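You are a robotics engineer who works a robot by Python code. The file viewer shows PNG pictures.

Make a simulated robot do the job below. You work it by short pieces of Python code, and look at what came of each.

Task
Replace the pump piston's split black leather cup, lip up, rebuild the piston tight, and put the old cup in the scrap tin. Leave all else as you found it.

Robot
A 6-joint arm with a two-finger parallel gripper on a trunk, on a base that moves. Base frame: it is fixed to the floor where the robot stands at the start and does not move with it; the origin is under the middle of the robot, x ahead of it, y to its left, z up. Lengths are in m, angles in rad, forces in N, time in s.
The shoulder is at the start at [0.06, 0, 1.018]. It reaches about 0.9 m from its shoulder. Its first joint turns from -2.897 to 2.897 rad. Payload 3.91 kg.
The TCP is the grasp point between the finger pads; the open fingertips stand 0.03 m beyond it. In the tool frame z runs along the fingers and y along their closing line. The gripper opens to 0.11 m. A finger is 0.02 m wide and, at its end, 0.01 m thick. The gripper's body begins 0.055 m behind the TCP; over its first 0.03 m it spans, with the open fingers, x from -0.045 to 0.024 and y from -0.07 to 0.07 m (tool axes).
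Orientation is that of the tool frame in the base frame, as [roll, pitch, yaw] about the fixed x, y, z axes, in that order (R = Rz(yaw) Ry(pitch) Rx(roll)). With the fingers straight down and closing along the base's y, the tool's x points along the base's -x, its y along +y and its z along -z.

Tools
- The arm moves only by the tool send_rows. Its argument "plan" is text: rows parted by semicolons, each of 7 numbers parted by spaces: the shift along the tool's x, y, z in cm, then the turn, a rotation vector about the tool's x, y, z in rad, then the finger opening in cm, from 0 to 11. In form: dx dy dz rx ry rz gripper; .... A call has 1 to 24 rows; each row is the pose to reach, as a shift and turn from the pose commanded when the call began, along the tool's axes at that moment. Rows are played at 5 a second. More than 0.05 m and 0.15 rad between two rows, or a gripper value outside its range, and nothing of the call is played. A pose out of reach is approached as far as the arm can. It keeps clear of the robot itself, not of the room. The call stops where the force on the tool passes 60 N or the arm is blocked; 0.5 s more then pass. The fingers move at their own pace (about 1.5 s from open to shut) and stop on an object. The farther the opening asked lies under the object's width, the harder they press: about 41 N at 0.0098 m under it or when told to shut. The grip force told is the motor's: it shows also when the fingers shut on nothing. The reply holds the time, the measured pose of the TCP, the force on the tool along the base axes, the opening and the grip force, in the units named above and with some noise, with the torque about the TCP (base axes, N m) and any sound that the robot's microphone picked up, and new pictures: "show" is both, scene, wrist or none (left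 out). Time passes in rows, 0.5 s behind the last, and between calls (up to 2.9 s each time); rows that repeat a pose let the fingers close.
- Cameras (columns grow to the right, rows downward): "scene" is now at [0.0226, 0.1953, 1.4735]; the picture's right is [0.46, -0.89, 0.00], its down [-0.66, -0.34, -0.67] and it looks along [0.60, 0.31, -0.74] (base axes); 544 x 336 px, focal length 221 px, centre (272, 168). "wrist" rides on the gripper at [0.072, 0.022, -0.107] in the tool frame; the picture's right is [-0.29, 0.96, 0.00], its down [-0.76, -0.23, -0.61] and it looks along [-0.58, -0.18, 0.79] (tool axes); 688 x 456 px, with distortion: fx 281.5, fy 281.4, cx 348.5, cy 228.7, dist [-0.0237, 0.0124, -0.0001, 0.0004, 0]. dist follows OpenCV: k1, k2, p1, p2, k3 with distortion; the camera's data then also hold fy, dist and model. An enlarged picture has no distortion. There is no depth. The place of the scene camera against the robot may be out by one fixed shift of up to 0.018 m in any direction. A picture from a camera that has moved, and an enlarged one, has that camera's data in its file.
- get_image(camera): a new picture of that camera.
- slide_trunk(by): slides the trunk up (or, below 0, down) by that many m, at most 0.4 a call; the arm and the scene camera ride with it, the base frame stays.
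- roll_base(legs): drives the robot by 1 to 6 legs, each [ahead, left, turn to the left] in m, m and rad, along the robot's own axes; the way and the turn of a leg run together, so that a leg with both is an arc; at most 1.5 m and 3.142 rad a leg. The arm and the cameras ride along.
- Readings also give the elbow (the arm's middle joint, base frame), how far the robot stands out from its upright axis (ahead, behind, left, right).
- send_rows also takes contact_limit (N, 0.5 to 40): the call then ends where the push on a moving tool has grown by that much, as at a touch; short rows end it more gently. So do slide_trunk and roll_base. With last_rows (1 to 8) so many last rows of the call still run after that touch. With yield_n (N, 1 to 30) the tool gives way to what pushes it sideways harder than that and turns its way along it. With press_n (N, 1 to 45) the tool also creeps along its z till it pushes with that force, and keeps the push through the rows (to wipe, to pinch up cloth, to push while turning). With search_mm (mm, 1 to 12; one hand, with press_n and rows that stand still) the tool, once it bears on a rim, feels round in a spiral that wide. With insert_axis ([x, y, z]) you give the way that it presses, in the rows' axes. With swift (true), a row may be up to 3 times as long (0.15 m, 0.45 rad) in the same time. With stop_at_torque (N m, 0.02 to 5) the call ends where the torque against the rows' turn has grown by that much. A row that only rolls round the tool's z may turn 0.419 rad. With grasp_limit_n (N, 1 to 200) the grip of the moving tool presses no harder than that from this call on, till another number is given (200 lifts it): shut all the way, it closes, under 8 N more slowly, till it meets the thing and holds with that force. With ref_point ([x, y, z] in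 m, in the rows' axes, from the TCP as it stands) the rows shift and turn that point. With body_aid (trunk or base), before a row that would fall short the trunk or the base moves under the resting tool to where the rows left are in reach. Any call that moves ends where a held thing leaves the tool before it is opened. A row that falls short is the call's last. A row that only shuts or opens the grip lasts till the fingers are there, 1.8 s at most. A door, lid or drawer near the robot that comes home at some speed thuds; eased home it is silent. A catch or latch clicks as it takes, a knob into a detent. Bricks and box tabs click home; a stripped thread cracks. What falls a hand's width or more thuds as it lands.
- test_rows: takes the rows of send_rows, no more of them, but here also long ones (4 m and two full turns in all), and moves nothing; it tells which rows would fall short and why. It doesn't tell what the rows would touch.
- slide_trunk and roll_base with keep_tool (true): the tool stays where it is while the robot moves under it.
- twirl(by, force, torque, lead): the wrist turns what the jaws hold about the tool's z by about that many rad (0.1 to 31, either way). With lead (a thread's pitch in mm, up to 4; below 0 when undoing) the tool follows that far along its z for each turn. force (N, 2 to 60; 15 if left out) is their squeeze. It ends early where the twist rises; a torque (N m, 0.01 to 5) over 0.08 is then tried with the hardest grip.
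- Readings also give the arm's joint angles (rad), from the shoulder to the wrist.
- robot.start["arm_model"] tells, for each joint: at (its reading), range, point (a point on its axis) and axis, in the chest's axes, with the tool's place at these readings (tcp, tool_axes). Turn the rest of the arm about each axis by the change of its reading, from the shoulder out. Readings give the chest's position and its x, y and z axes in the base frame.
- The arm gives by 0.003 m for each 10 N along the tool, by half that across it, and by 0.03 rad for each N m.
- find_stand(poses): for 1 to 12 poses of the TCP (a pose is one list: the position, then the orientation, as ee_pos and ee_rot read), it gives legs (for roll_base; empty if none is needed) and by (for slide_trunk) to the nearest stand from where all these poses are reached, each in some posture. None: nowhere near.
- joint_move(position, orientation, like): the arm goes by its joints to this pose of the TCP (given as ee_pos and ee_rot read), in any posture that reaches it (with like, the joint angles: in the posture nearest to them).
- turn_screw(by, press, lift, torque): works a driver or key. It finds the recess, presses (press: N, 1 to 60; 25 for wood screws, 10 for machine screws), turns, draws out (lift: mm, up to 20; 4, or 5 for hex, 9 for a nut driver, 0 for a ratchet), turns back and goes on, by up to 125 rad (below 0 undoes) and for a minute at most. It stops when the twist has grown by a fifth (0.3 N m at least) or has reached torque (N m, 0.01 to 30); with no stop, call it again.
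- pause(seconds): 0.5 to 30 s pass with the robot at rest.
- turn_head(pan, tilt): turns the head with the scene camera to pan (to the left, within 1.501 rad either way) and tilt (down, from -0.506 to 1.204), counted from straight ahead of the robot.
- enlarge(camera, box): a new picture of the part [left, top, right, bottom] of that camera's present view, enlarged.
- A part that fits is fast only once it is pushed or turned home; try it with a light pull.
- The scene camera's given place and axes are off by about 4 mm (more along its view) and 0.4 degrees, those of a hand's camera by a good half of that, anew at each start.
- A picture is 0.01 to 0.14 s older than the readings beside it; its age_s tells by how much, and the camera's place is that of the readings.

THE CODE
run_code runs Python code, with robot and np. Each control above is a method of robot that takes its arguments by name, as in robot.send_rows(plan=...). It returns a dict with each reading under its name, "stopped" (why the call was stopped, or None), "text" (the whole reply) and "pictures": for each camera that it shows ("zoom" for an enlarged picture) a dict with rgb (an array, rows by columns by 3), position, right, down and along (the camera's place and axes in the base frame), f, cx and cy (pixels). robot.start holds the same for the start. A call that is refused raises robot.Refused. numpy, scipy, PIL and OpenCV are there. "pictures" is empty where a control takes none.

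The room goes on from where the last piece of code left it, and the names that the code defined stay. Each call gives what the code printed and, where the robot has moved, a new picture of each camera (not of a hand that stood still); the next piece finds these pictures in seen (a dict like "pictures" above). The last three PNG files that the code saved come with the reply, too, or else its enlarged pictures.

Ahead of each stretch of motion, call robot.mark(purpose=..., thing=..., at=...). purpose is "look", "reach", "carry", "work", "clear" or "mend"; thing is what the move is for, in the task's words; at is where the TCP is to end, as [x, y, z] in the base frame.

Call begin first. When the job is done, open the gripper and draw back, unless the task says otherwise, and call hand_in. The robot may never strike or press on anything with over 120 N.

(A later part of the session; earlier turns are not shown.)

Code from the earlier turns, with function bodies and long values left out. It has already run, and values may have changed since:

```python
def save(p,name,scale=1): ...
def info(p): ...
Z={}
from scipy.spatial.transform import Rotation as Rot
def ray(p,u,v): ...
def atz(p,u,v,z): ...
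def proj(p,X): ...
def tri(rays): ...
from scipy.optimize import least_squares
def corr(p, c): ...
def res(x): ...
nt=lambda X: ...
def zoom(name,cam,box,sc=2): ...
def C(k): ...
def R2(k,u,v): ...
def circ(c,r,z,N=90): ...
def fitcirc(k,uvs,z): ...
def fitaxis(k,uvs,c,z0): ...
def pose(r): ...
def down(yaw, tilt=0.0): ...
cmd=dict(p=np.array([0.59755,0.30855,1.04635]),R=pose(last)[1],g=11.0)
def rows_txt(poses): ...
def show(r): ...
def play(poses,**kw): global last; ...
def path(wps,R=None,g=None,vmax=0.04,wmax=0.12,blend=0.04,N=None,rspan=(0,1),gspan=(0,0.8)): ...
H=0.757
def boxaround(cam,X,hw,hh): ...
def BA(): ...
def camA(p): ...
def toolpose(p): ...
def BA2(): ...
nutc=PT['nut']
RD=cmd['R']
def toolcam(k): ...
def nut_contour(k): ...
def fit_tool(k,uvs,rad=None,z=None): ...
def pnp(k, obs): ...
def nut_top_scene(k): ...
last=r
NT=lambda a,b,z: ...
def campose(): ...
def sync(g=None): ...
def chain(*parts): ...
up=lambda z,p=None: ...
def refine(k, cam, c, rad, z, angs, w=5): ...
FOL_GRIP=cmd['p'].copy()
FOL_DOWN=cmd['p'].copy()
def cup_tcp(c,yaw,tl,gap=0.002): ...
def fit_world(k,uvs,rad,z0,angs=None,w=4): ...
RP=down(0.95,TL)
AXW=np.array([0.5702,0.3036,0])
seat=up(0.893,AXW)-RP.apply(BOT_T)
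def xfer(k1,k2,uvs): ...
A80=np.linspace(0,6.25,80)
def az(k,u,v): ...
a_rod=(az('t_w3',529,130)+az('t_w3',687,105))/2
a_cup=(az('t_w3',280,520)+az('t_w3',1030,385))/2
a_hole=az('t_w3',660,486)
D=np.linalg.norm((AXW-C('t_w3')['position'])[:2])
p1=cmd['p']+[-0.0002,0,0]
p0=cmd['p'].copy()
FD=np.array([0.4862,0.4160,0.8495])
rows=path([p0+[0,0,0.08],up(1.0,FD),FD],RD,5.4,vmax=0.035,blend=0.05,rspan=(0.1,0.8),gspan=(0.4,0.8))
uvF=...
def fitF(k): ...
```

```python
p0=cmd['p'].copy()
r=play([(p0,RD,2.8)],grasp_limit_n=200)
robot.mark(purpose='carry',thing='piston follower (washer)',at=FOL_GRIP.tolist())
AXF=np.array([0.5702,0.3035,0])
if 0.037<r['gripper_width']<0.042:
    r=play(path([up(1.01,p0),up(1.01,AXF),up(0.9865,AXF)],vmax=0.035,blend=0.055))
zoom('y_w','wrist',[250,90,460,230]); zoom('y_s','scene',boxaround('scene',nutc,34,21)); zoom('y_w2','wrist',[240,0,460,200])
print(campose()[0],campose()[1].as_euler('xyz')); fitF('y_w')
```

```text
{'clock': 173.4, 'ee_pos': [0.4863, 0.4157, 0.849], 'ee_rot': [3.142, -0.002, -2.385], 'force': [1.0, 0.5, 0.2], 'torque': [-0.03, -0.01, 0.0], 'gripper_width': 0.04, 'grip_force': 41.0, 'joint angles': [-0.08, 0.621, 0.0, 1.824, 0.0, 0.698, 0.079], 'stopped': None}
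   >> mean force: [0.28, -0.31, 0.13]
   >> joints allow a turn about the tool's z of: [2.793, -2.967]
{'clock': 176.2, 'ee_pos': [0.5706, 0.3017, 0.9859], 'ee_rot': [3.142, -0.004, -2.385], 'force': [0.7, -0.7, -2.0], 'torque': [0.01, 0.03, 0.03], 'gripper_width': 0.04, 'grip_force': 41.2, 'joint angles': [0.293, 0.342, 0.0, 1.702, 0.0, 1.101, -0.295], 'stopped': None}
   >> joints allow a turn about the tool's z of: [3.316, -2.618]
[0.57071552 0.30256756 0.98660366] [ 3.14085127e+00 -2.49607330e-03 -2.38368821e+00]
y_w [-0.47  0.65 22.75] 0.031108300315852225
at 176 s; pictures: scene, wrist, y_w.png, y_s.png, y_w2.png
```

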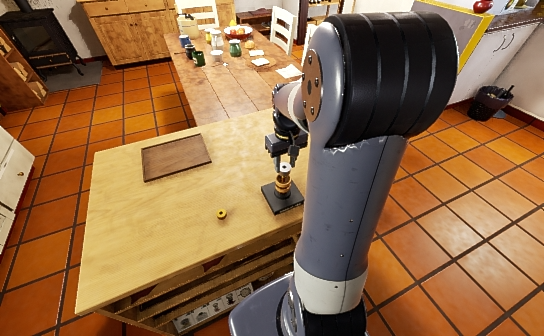

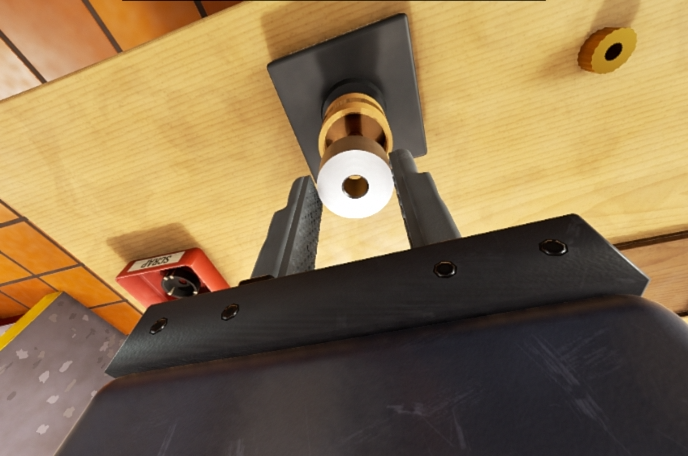

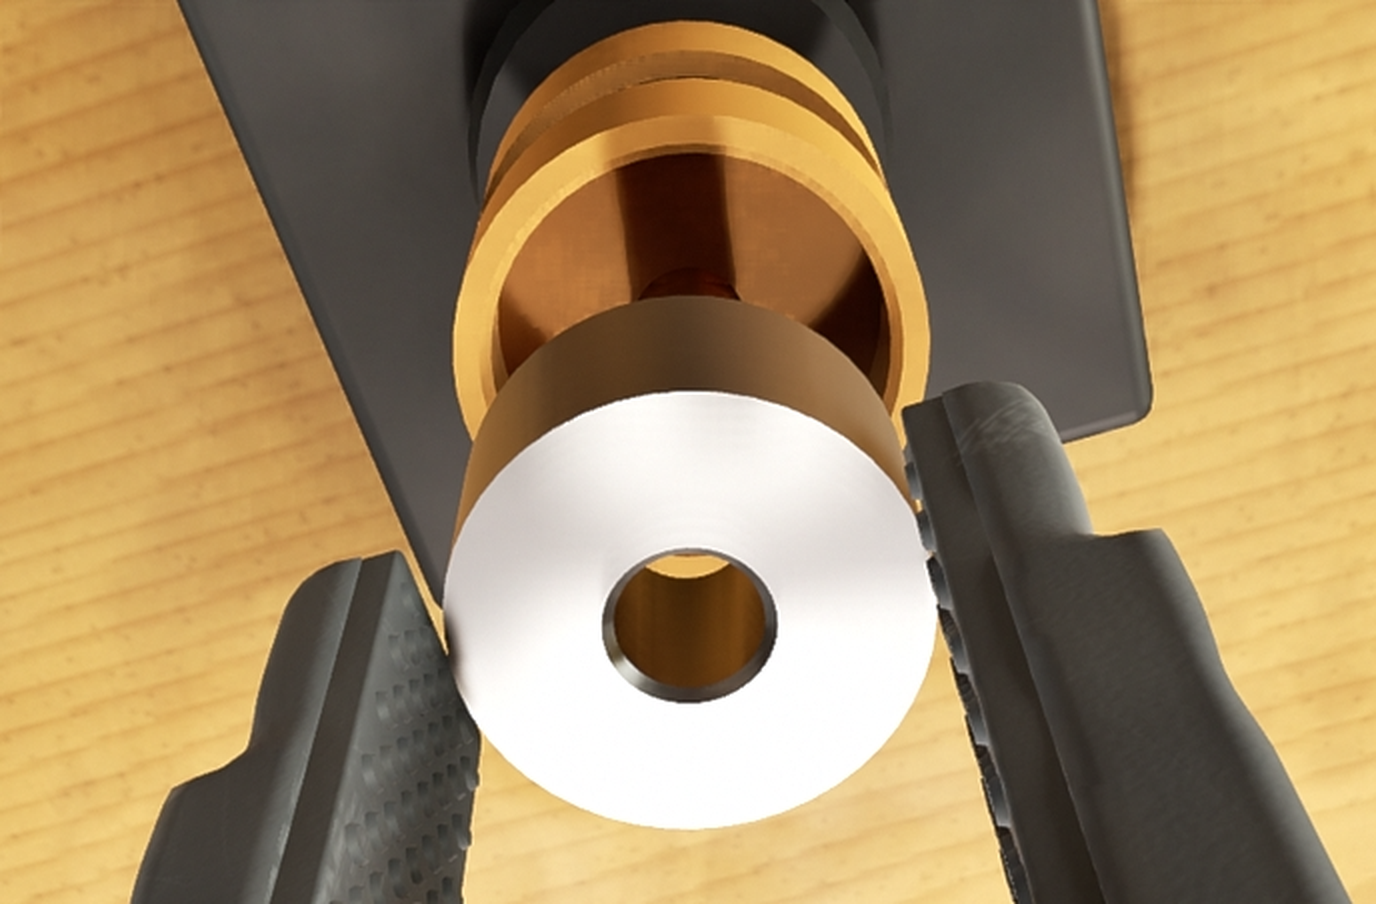

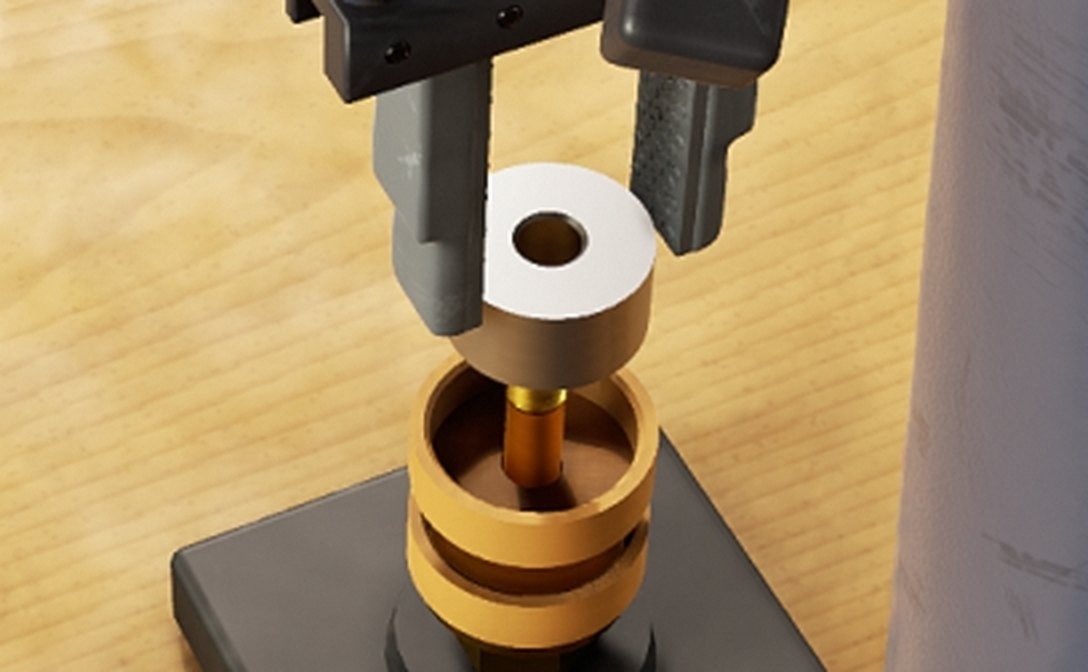

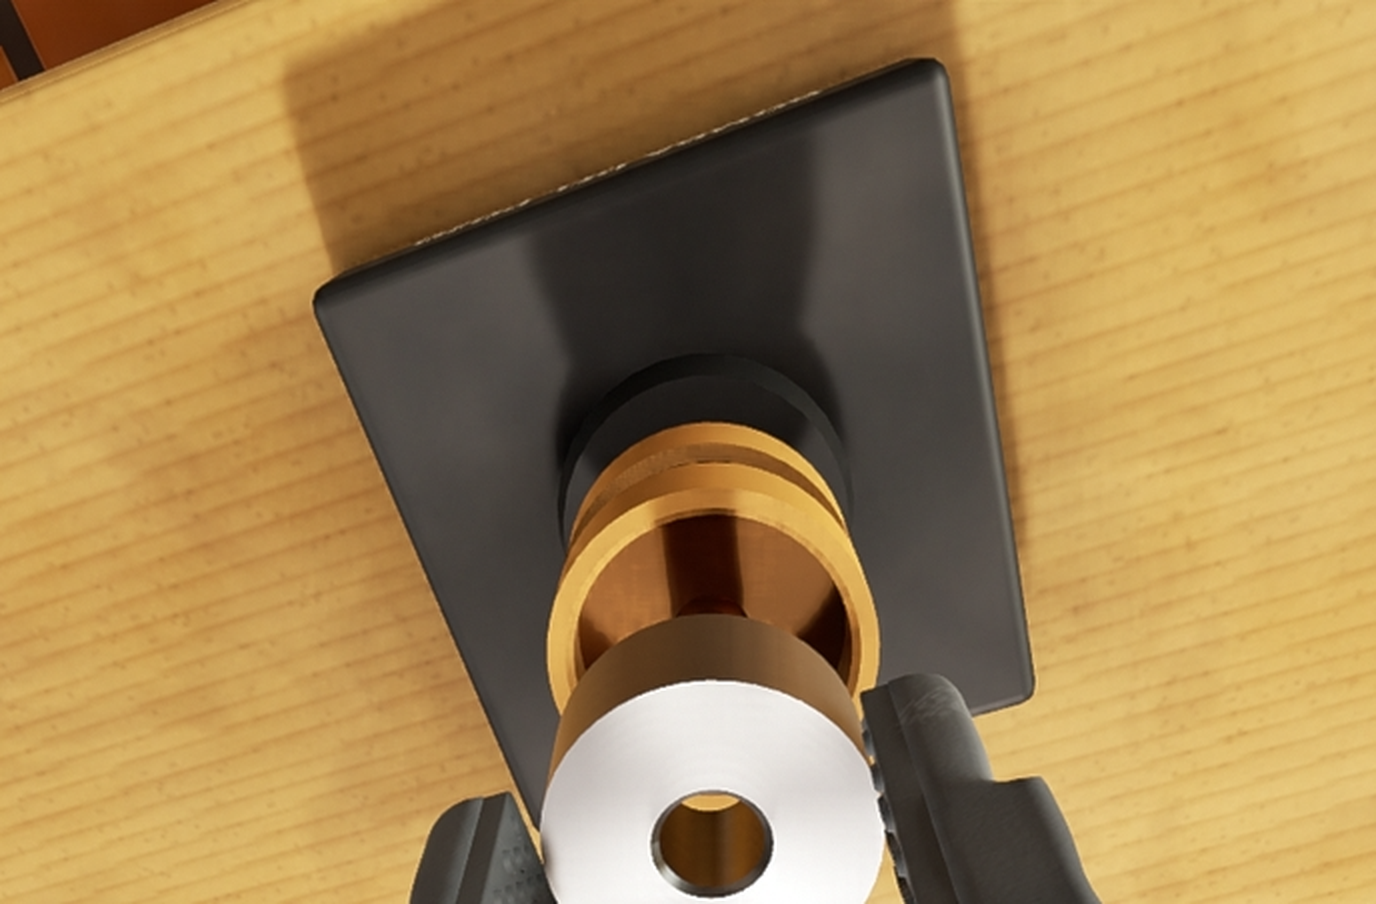

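```python
lipuv=[(452,360),(470,270),(520,195),(600,133),(695,113),(790,137),(870,205),(915,285),(931,360)]
an=np.linspace(H+np.pi-1.75,H+np.pi+1.3,40)
xc=fit_world('y_w',lipuv,0.025,0.907,an,3)
xo=fit_world('l_w',[(448,340),(468,250),(515,180),(600,119),(700,104),(790,128),(865,195),(908,270),(921,340)],0.025,0.907)
for k in('y_w','l_w'):
    pt,Rt=toolpose(Z[k]); print(pt+Rt.apply(fitF(k)+[0,0,0.021]))
```

```text
y_w world [0.5693 0.3039 0.9089] tool mm [-7.000e-02  1.880e+00  7.773e+01] err 0.17 0.03
l_w world [0.5686 0.3036 0.9086] tool mm [7.000e-02 1.190e+00 8.119e+01] err 0.49 0.17
y_w [-0.47  0.65 22.75] 0.031108300315852225
[0.57050479 0.30331391 0.94285465]
l_w [ 0.51  0.48 22.13] 0.033154177988999056
[0.56874003 0.30301367 0.94666977]
at 176 s; pictures: none, as the robot has not moved
```

```python
p1=cmd['p']+[-0.0008,0.0005,0]
dzs=[0.003,0.006,0.008,0.0095,0.011,0.0125,0.0145,0.018,0.022,0.026,0.030,0.033,0.035,0.037,0.039,0.041,0.043,0.0445,0.046,0.0475,0.049,0.0505,0.052]
r=play([(p1-[0,0,dz],RD,2.8) for dz in dzs],contact_limit=6)
zoom('z_w','wrist',[250,100,460,240]); zoom('z_s','scene',boxaround('scene',nutc-[0,0,0.02],26,16))
print(campose()[0],campose()[1].as_euler('xyz'))
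```

```text
{'clock': 180.3, 'ee_pos': [0.5692, 0.3025, 0.9436], 'ee_rot': [3.142, -0.004, -2.385], 'force': [-1.4, -1.9, -2.4], 'torque': [-0.05, 0.03, -0.01], 'gripper_width': 0.04, 'grip_force': 40.7, 'joint angles': [0.29, 0.414, 0.0, 1.756, -0.002, 0.976, -0.29], 'stopped': "stopped in row 18: the force on the tool changed by as much as was asked; the commanded pose now lies on the row's line, as far along as the tool got"}
   >> joints allow a turn about the tool's z of: [3.316, -2.618]
   >> stopped in row 18: the force on the tool changed by as much as was asked; the commanded pose now lies on the row's line, as far along as the tool got
[0.56817326 0.30221474 0.94436659] [ 3.13932183 -0.00393892 -2.38317017]
at 180 s; pictures: scene, wrist, z_w.png, z_s.png
```

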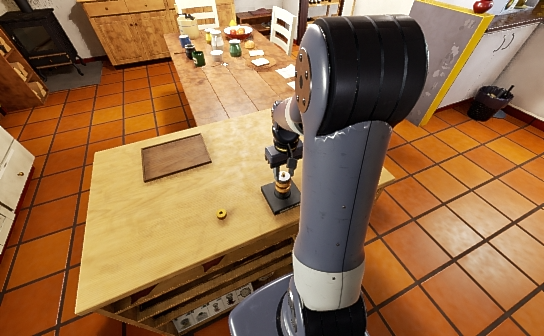

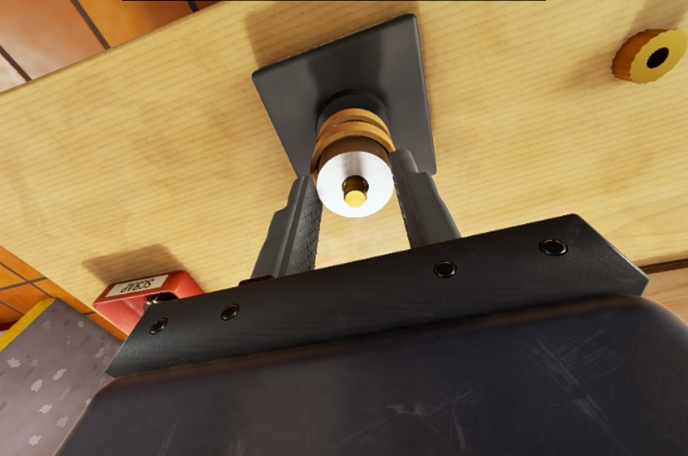

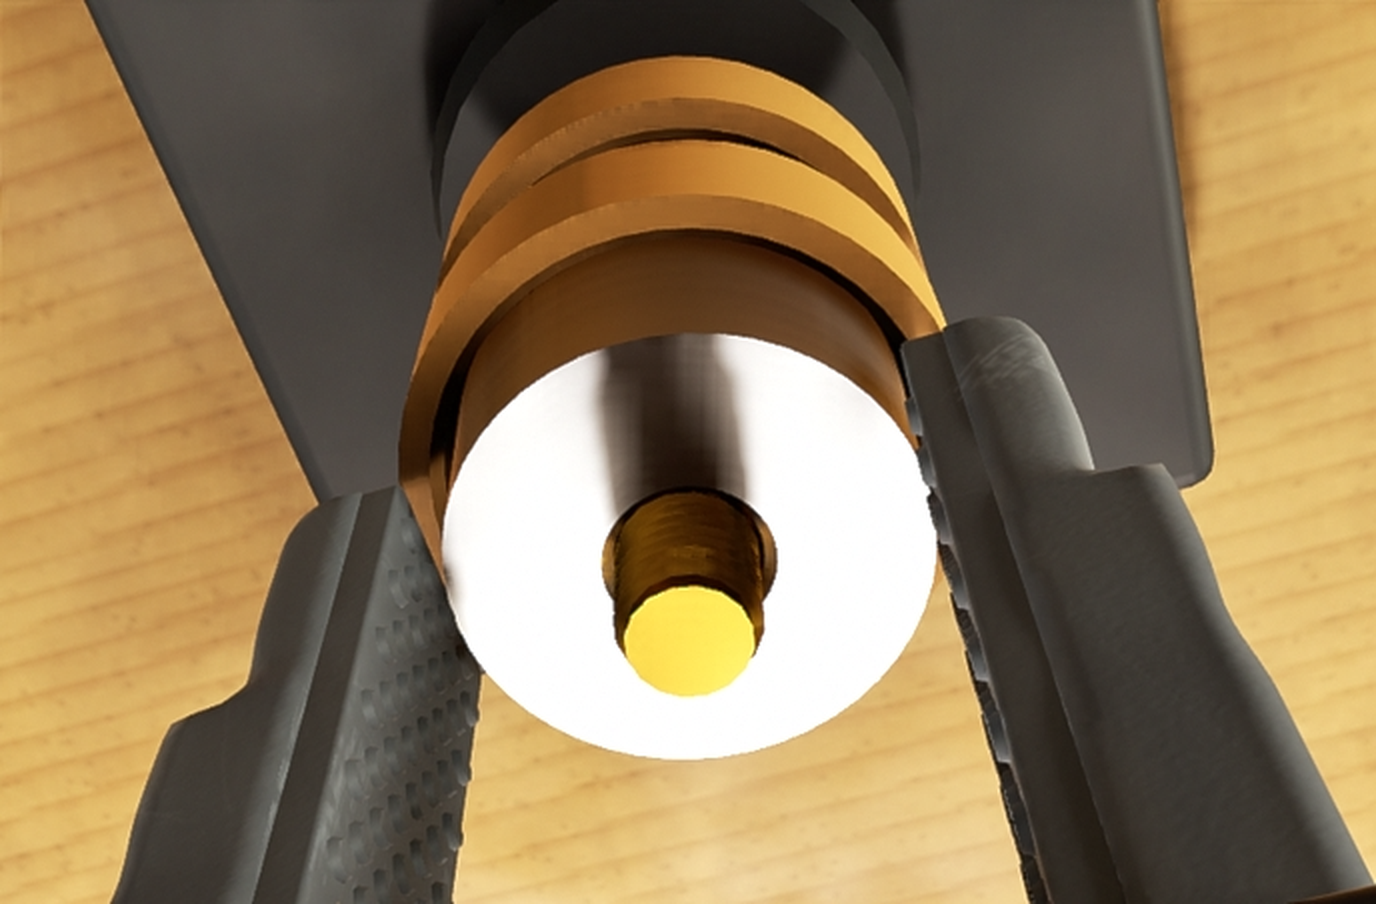

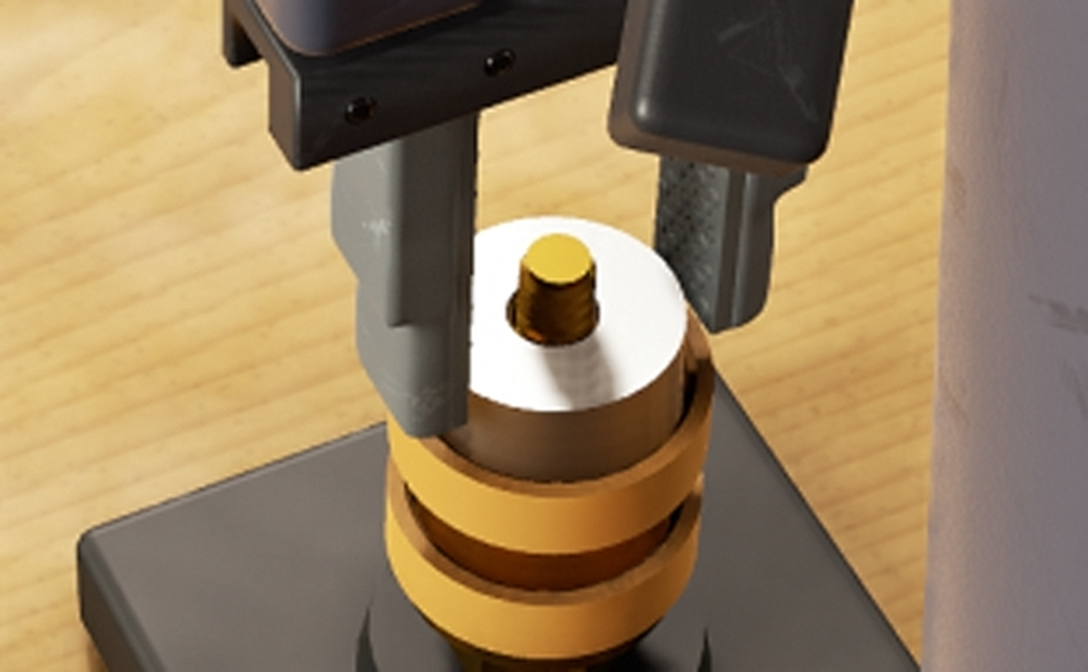

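```python
cmd.update(p=np.r_[p1[:2],0.9438]); p0=cmd['p'].copy()
robot.mark(purpose='clear',thing='piston follower (washer)',at=p0.tolist())
play([(p0,RD,5.2)])
zoom('aa_w','wrist',[250,100,460,240]); zoom('aa_s','scene',boxaround('scene',nutc-[0,0,0.02],26,16))
print(campose()[0],campose()[1].as_euler('xyz'))
```

```text
{'clock': 181.1, 'ee_pos': [0.5707, 0.3049, 0.9451], 'ee_rot': [3.141, -0.006, -2.386], 'force': [-0.5, 0.3, -0.4], 'torque': [0.02, 0.02, -0.01], 'gripper_width': 0.0523, 'grip_force': 0.0, 'joint angles': [0.288, 0.415, 0.0, 1.751, -0.002, 0.979, -0.29], 'stopped': None}
   >> mean force: [-0.3, -0.6, -0.84]
   >> joints allow a turn about the tool's z of: [3.316, -2.618]
[0.57091907 0.30465052 0.94533852] [-3.13975189 -0.00418963 -2.38505339]
at 181 s; pictures: scene, wrist, aa_w.png, aa_s.png
```

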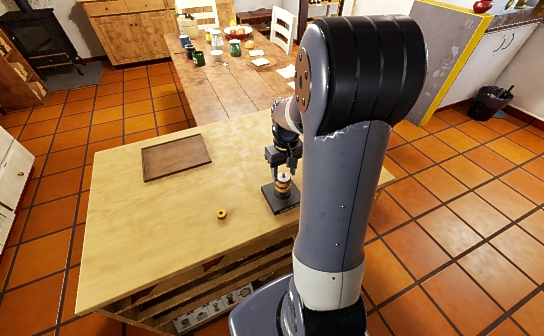

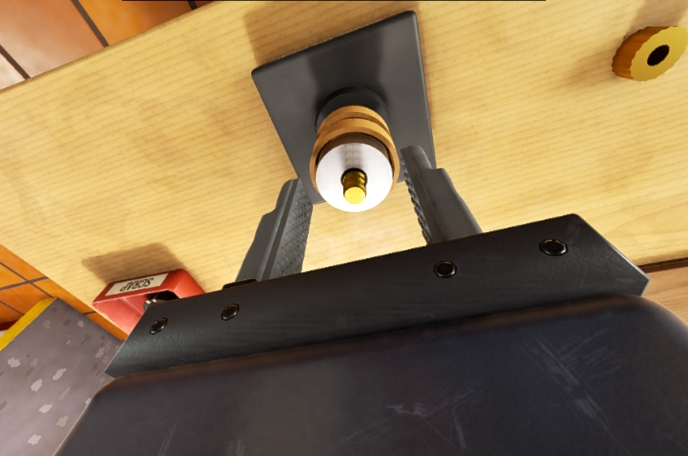

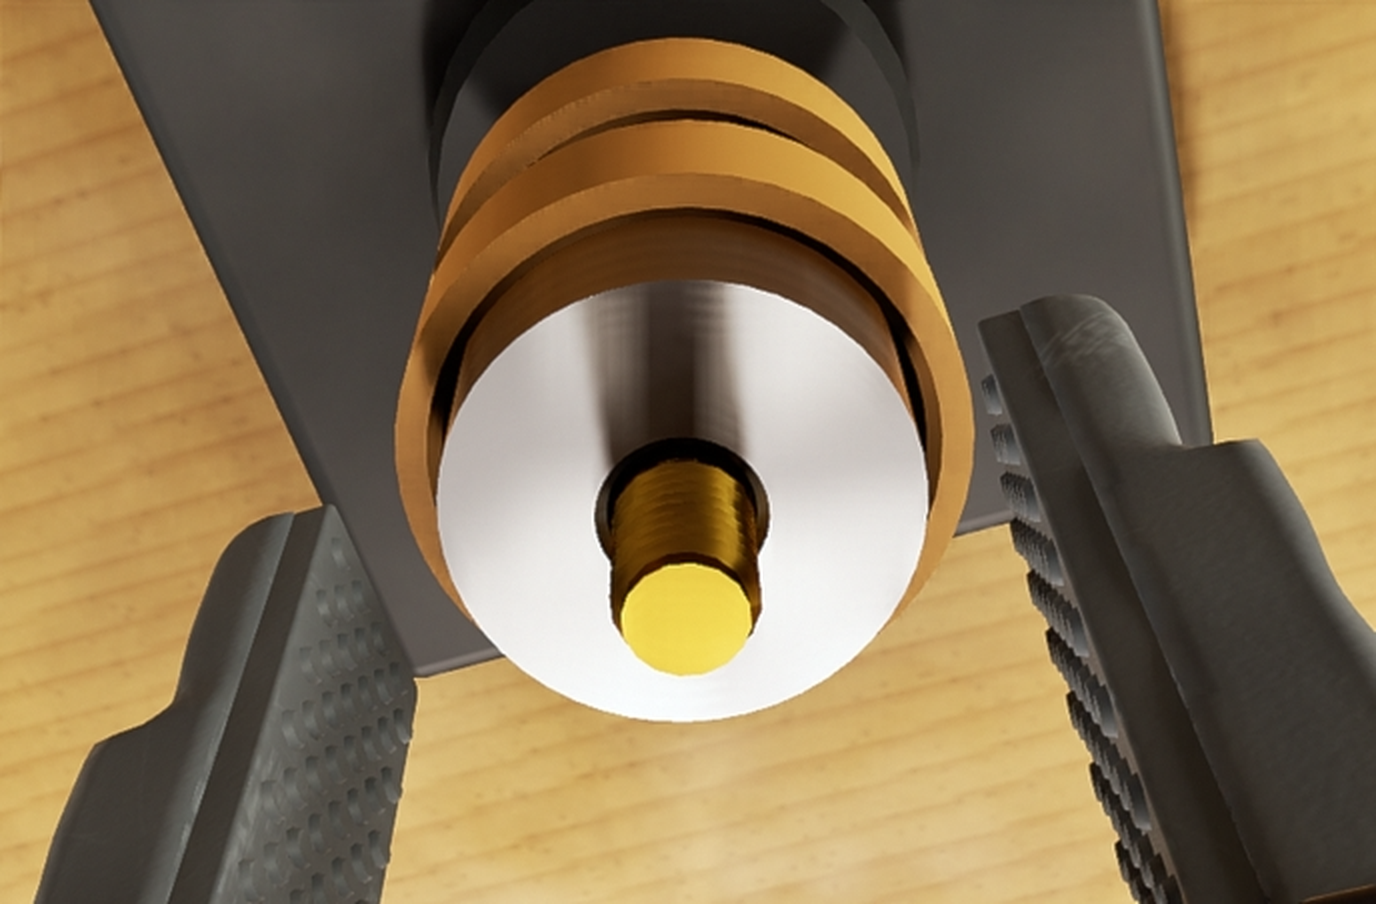

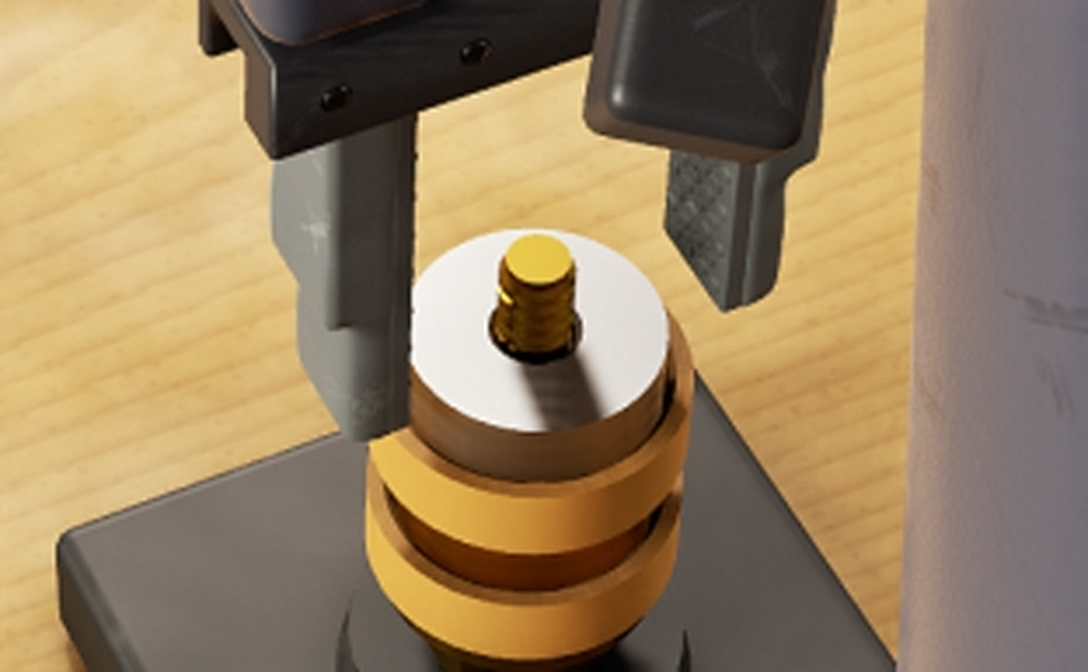

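```python
ND=np.array([0.4306,0.4741,0.8395])
robot.mark(purpose='reach',thing='piston nut',at=ND.tolist())
print(sync()); p0=cmd['p'].copy()
r=play(path([up(1.005,p0),up(1.0,ND),ND],RD,4.6,vmax=0.04,blend=0.06,gspan=(0.3,0.8)))
zoom('ab_w','wrist',[250,110,460,250]); zoom('ab_s','scene',boxaround('scene',ND-[0,0,0.025],26,16))
print(campose()[0],campose()[1].as_euler('xyz'))
```

```text
(array([0.5708, 0.3048, 0.9452]), array([-3.1406, -0.0048, -2.3854]))
{'clock': 185.0, 'ee_pos': [0.4311, 0.4719, 0.8396], 'ee_rot': [3.138, 0.0, -2.385], 'force': [0.3, 0.6, -0.1], 'torque': [0.03, 0.0, 0.0], 'gripper_width': 0.0461, 'grip_force': 0.1, 'joint angles': [-0.284, 0.667, 0.0, 1.782, 0.005, 0.691, 0.279], 'stopped': None}
   >> joints allow a turn about the tool's z of: [2.618, -3.316]
[0.42911452 0.47295966 0.83968513] [ 3.13865212e+00  2.05857224e-03 -2.38388915e+00]
at 185 s; pictures: scene, wrist, ab_w.png, ab_s.png
```

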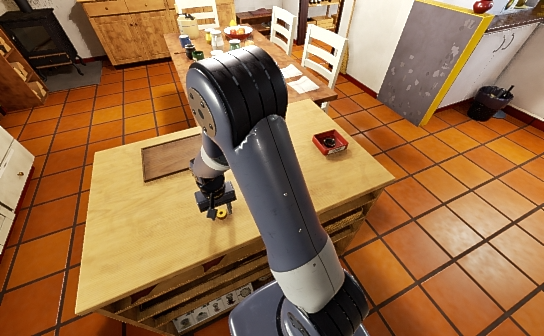

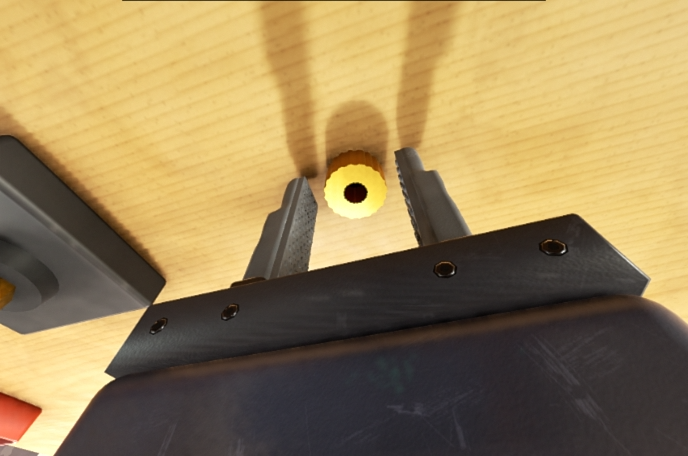

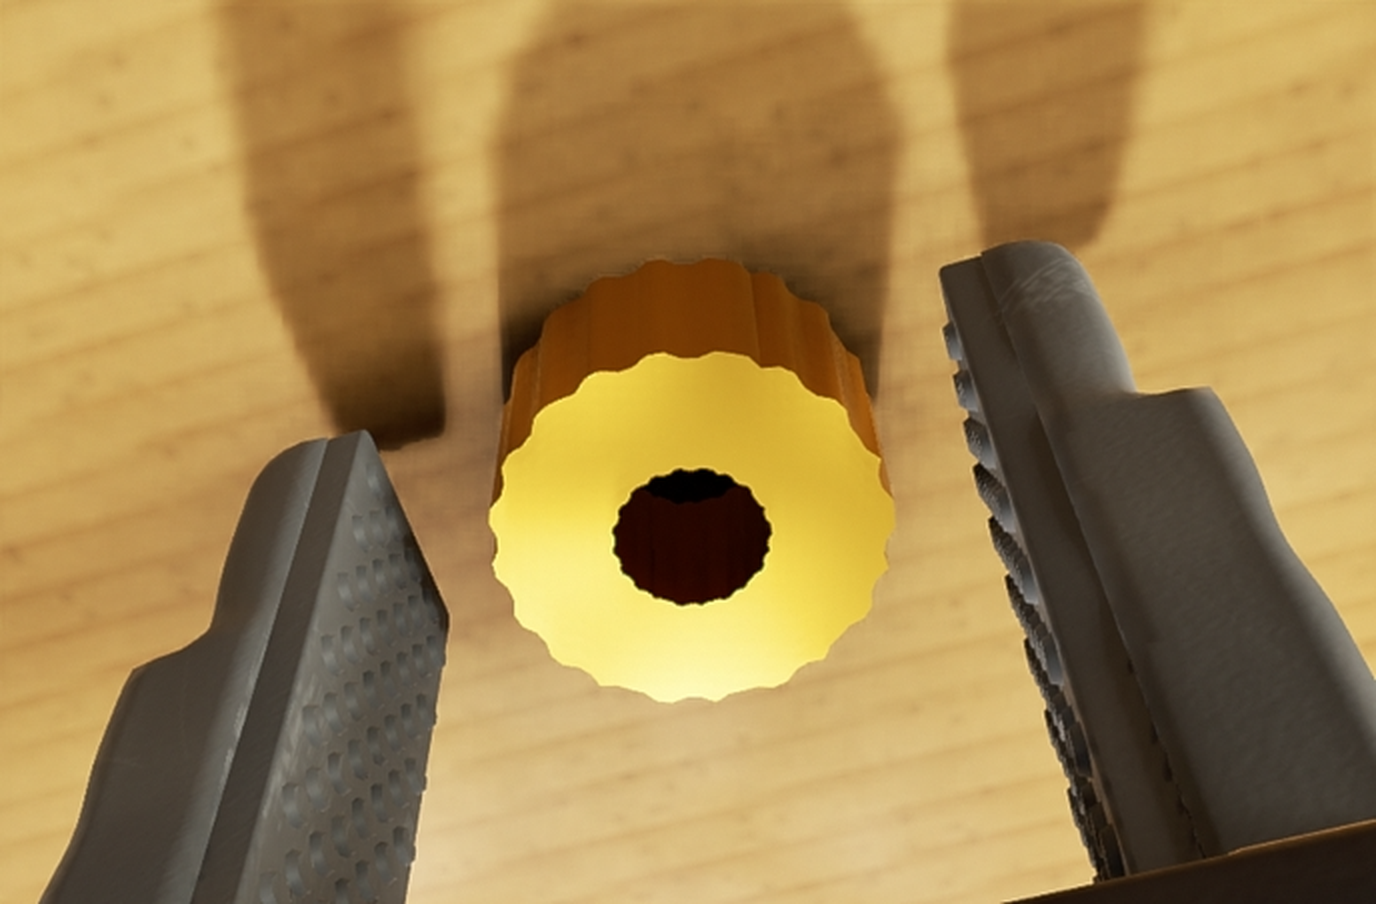

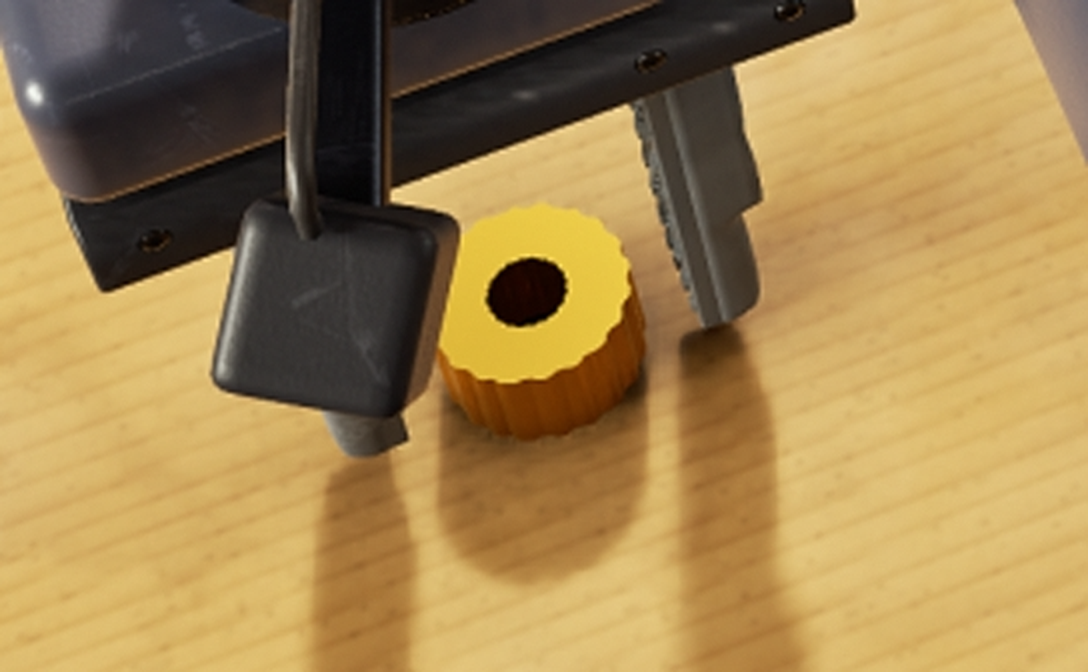

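```python
tips=[(659,352),(720,351),(781,367),(832,400),(879,460),(895,510),(887,568),(860,618),(826,658),(775,687),(715,701),(665,702),(605,686),(558,662),(518,622),(493,568),(490,518),(505,459),(545,406),(598,372)]
print(fit_tool('ab_w',tips,rad=0.0164),fit_tool('ab_w',tips,z=0.017))
x=fit_tool('ab_w',tips,z=0.0168)[0]/1000
d=np.clip([x[0]-0.0002,x[1]-0.0004,0],-0.002,0.002); print(d)
p0=cmd['p']+RD.apply(d)
r=play([(p0,RD,4.0),(p0,RD,0)],grasp_limit_n=30)
robot.mark(purpose='carry',thing='piston nut',at=up(0.963,AXF).tolist())
AXN=np.array([0.5700,0.3035,0])
if 0.027<r['gripper_width']<0.034:
    r=play(path([up(1.0,p0),up(1.0,AXN),up(0.9765,AXN)],vmax=0.038,blend=0.06))
zoom('ac_w','wrist',[250,90,460,230]); zoom('ac_s','scene',boxaround('scene',nutc,26,16))
print(campose()[0],campose()[1].as_euler('xyz'))
```

```text
(array([-3.02,  0.03, 20.86]), np.float64(0.2)) (array([-0.84,  0.58, 15.9 ]), np.float64(0.19))
[-0.00092  0.00021  0.     ]
{'clock': 186.2, 'ee_pos': [0.4302, 0.4743, 0.8388], 'ee_rot': [3.142, 0.003, -2.386], 'force': [-0.8, 0.8, 0.8], 'torque': [0.03, 0.06, 0.01], 'gripper_width': 0.0295, 'grip_force': 27.8, 'joint angles': [-0.286, 0.668, 0.0, 1.78, -0.002, 0.688, 0.288], 'stopped': None}
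   >> joints allow a turn about the tool's z of: [2.618, -3.316]
{'clock': 189.4, 'ee_pos': [0.568, 0.3029, 0.9745], 'ee_rot': [-3.14, 0.003, -2.386], 'force': [0.4, 0.1, -0.2], 'torque': [-0.01, 0.01, 0.02], 'gripper_width': 0.0294, 'grip_force': 27.8, 'joint angles': [0.291, 0.353, 0.0, 1.728, 0.0, 1.058, -0.291], 'stopped': None}
   >> joints allow a turn about the tool's z of: [3.316, -2.618]
[0.567913   0.30156298 0.97627541] [-3.13972112  0.00323206 -2.38549011]
at 189 s; pictures: scene, wrist, ac_w.png, ac_s.png
```

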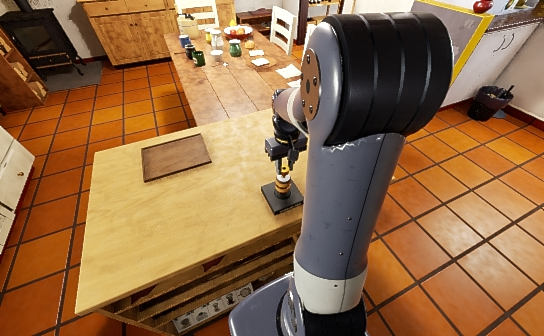

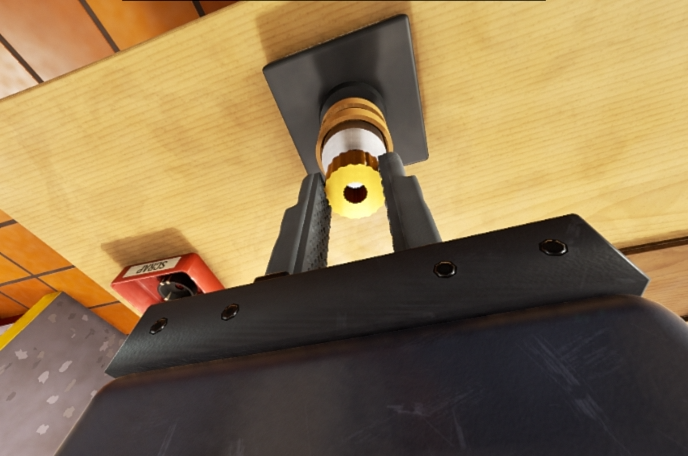

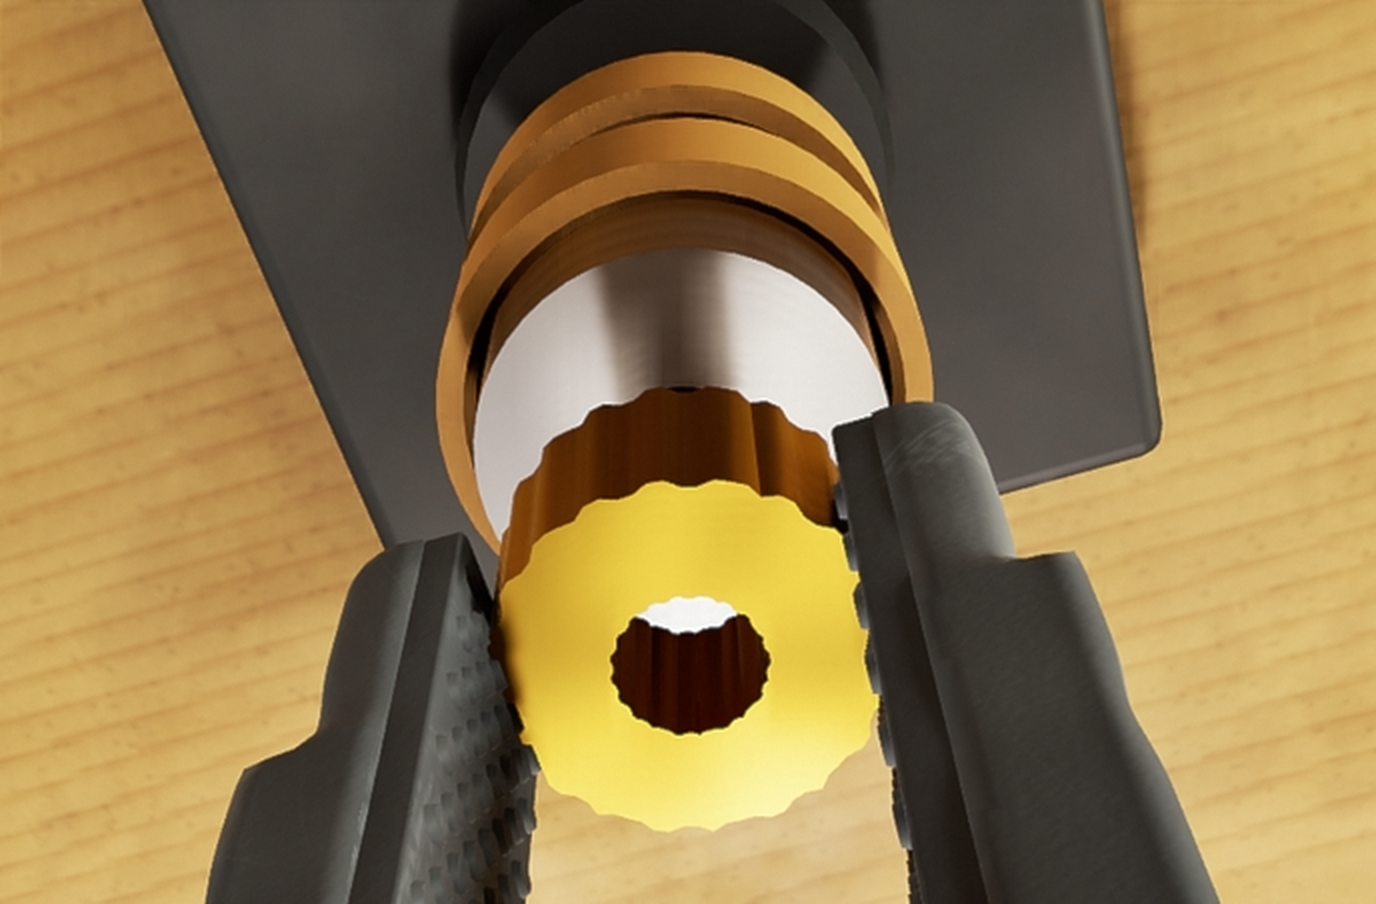

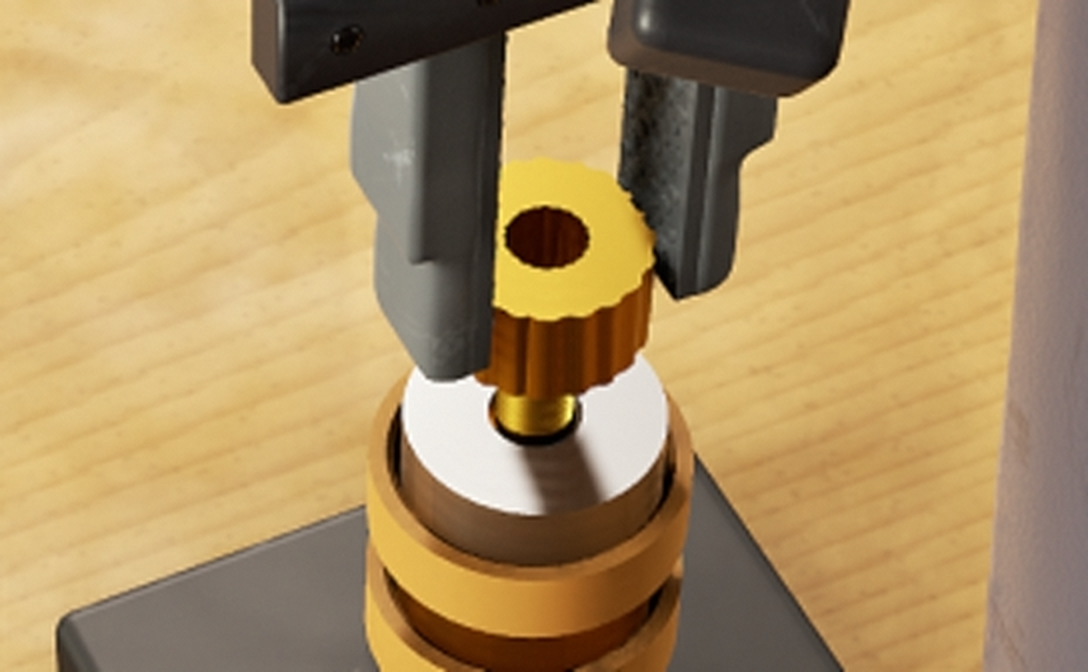

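```python
fuv=[(474,440),(490,365),(550,288),(620,257),(690,249),(770,265),(840,315),(883,385),(485,505)]
xf=fit_world('ac_w',fuv,0.020,0.918,np.linspace(H+np.pi-1.45,H+np.pi+1.55,50),3)
pt,Rt=toolpose(Z['ac_w'])
tips2=[(658,481),(720,480),(780,496),(830,528),(597,500),(543,535),(505,585),(560,792),(603,814),(665,830),(714,830),(773,816),(825,787),(860,747)]
print(fit_tool('ac_w',tips2,rad=0.0159))
for z in(0.016,0.017,0.018):
    xn=atz(toolcam('ac_w'),690/2-.25,665/2-.25,z); print(xn.round(4),(xf-(pt+Rt.apply(xn+[0,0,0.018]))).round(4))
xa=fit_world('aa_w',[(437,510),(470,392),(560,308),(685,280),(800,310),(895,395),(927,505),(895,612),(800,696),(685,722),(565,697),(470,612)],0.02,0.918,A80,3)
print('rod - follower',(atz(C('aa_w'),687/2-.25,619/2-.25,xa[2]+0.016)-xa).round(4),xa)
```

```text
ac_w world [0.5679 0.3023 0.9211] tool mm [-0.27  0.63 55.22] err 0.25 0.03
(array([-0.74,  0.53, 16.97]), np.float64(0.16))
[-0.      0.0007  0.016 ] [ 0.0003  0.0001 -0.0212]
[-0.0006  0.0006  0.017 ] [-0.0002 -0.0002 -0.0202]
[-0.0011  0.0005  0.018 ] [-0.0007 -0.0004 -0.0192]
aa_w world [0.5689 0.3037 0.9194] tool mm [ 1.98  0.77 25.96] err 0.29 0.04
rod - follower [-0.      0.0002  0.016 ] [0.568902   0.30373926 0.91938422]
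at 189 s; pictures: none, as the robot has not moved
```

```python
p1=cmd['p']+[0.0001,0.0002,0]
r=play([(p1-[0,0,dz],RD,0) for dz in np.arange(0.0015,0.0145,0.00125)],contact_limit=4)
zoom('ad_w','wrist',[250,90,460,230]); zoom('ad_s','scene',boxaround('scene',nutc,26,16))
print(campose()[0],campose()[1].as_euler('xyz'))
```

```text
{'clock': 192.1, 'ee_pos': [0.5692, 0.3021, 0.9603], 'ee_rot': [3.14, 0.003, -2.386], 'force': [-1.3, 2.6, 0.2], 'torque': [0.08, 0.01, 0.0], 'gripper_width': 0.0294, 'grip_force': 27.8, 'joint angles': [0.293, 0.379, 0.0, 1.742, 0.003, 1.018, -0.297], 'stopped': None}
   >> joints allow a turn about the tool's z of: [3.316, -2.618]
[0.56977381 0.30211291 0.96200304] [ 3.1383393   0.00377535 -2.38532346]
at 192 s; pictures: scene, wrist, ad_w.png, ad_s.png
```

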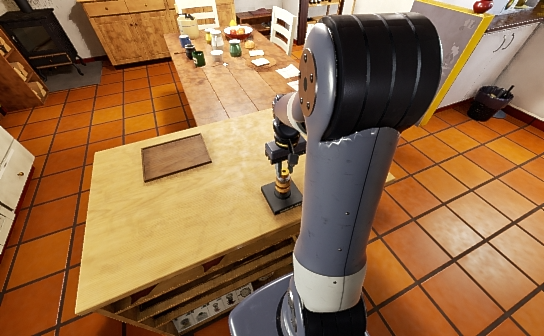

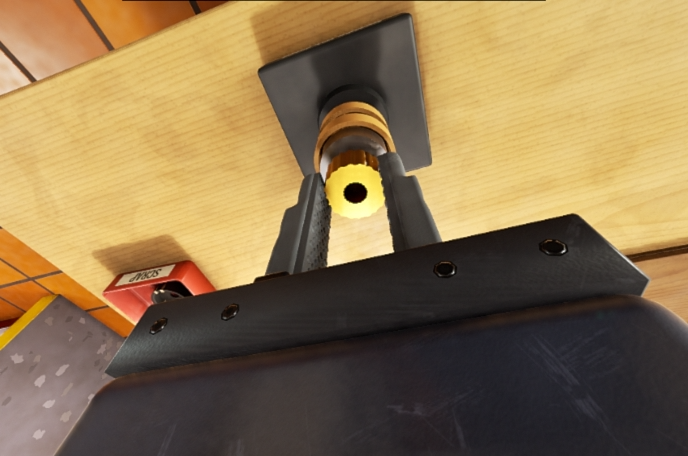

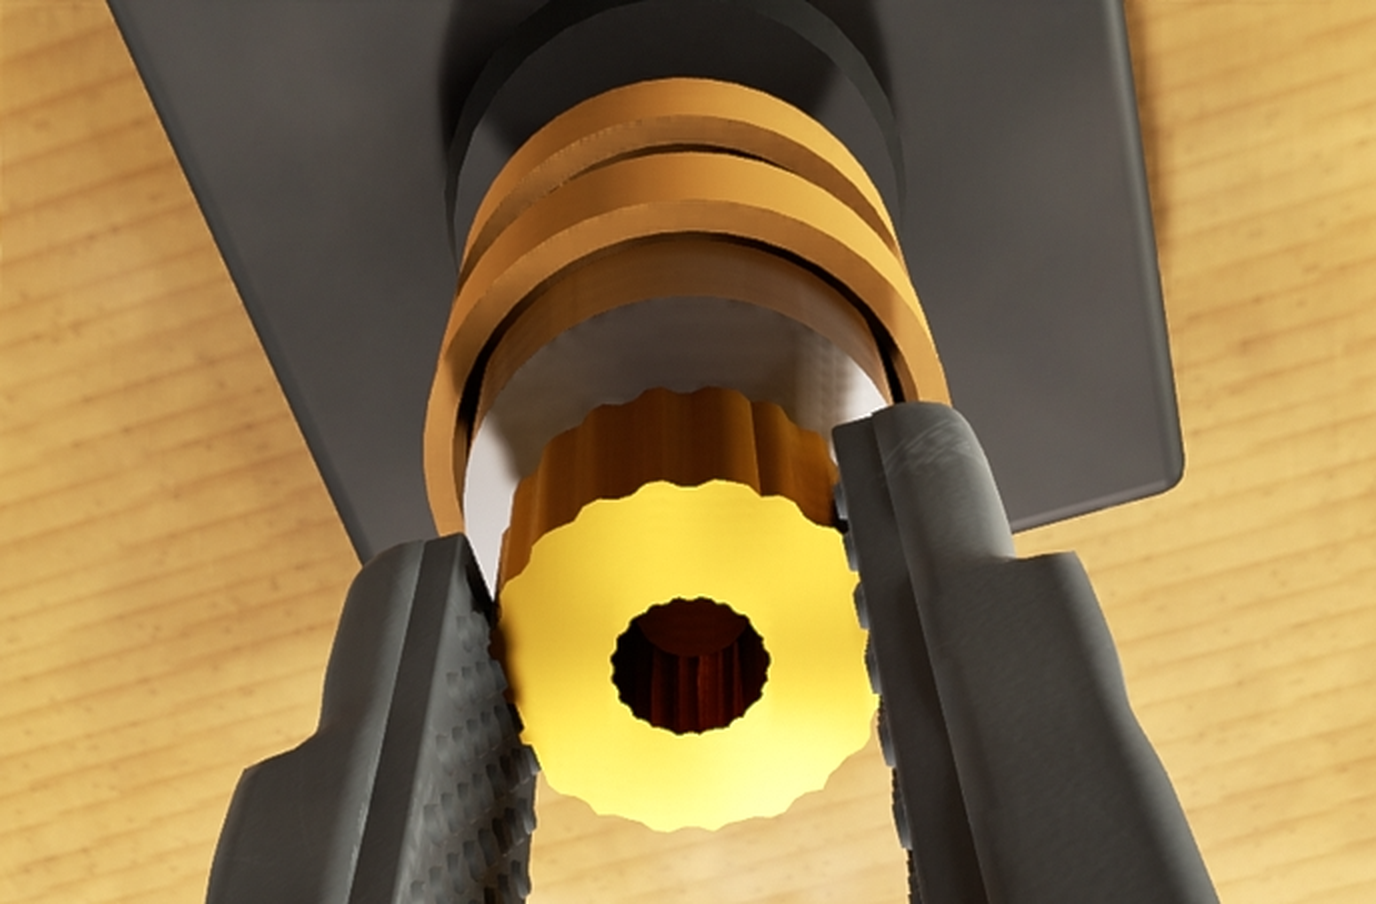

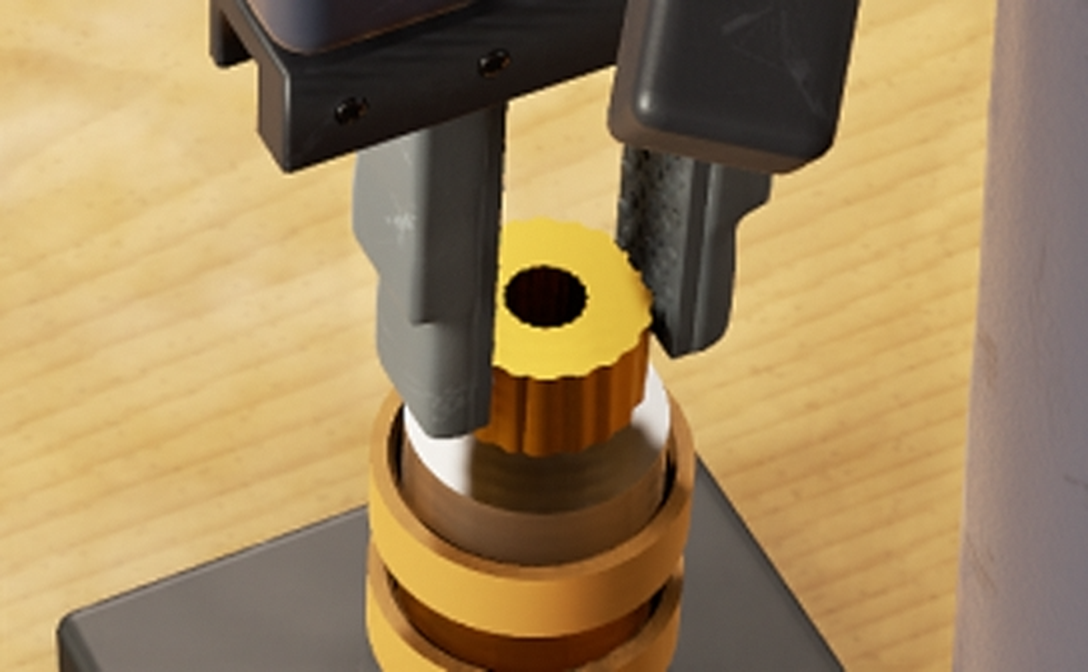

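```python
robot.mark(purpose='work',thing='piston nut',at=up(0.952,AXN).tolist())
p1=cmd['p']+[-0.0003,0.0006,0]
angs=[0.0,0.1,0.35,0.7,1.05,1.4,1.75,2.1,2.45,2.8,3.05,3.14]
rows=[(p1,RD*Rot.from_rotvec([0,0,a]),0) for a in angs]
r=play(rows,press_n=4,stop_at_torque=0.35)
zoom('ae_w','wrist',[250,90,460,230]); zoom('ae_s','scene',boxaround('scene',nutc,26,16))
print(campose()[0],campose()[1].as_euler('xyz'))
```

```text
{'clock': 194.9, 'ee_pos': [0.573, 0.3057, 0.9584], 'ee_rot': [-3.141, -0.019, 0.758], 'force': [6.0, 9.2, 4.0], 'torque': [0.29, -0.21, 0.04], 'gripper_width': 0.0294, 'grip_force': 27.6, 'joint angles': [0.29, 0.384, 0.0, 1.742, 0.007, 0.995, 2.845], 'stopped': None}
   >> joints allow a turn about the tool's z of: [0.175, -5.76]
[0.57144711 0.3062248  0.95880497] [ 3.14157245 -0.02099954  0.75690344]
at 195 s; pictures: scene, wrist, ae_w.png, ae_s.png
```

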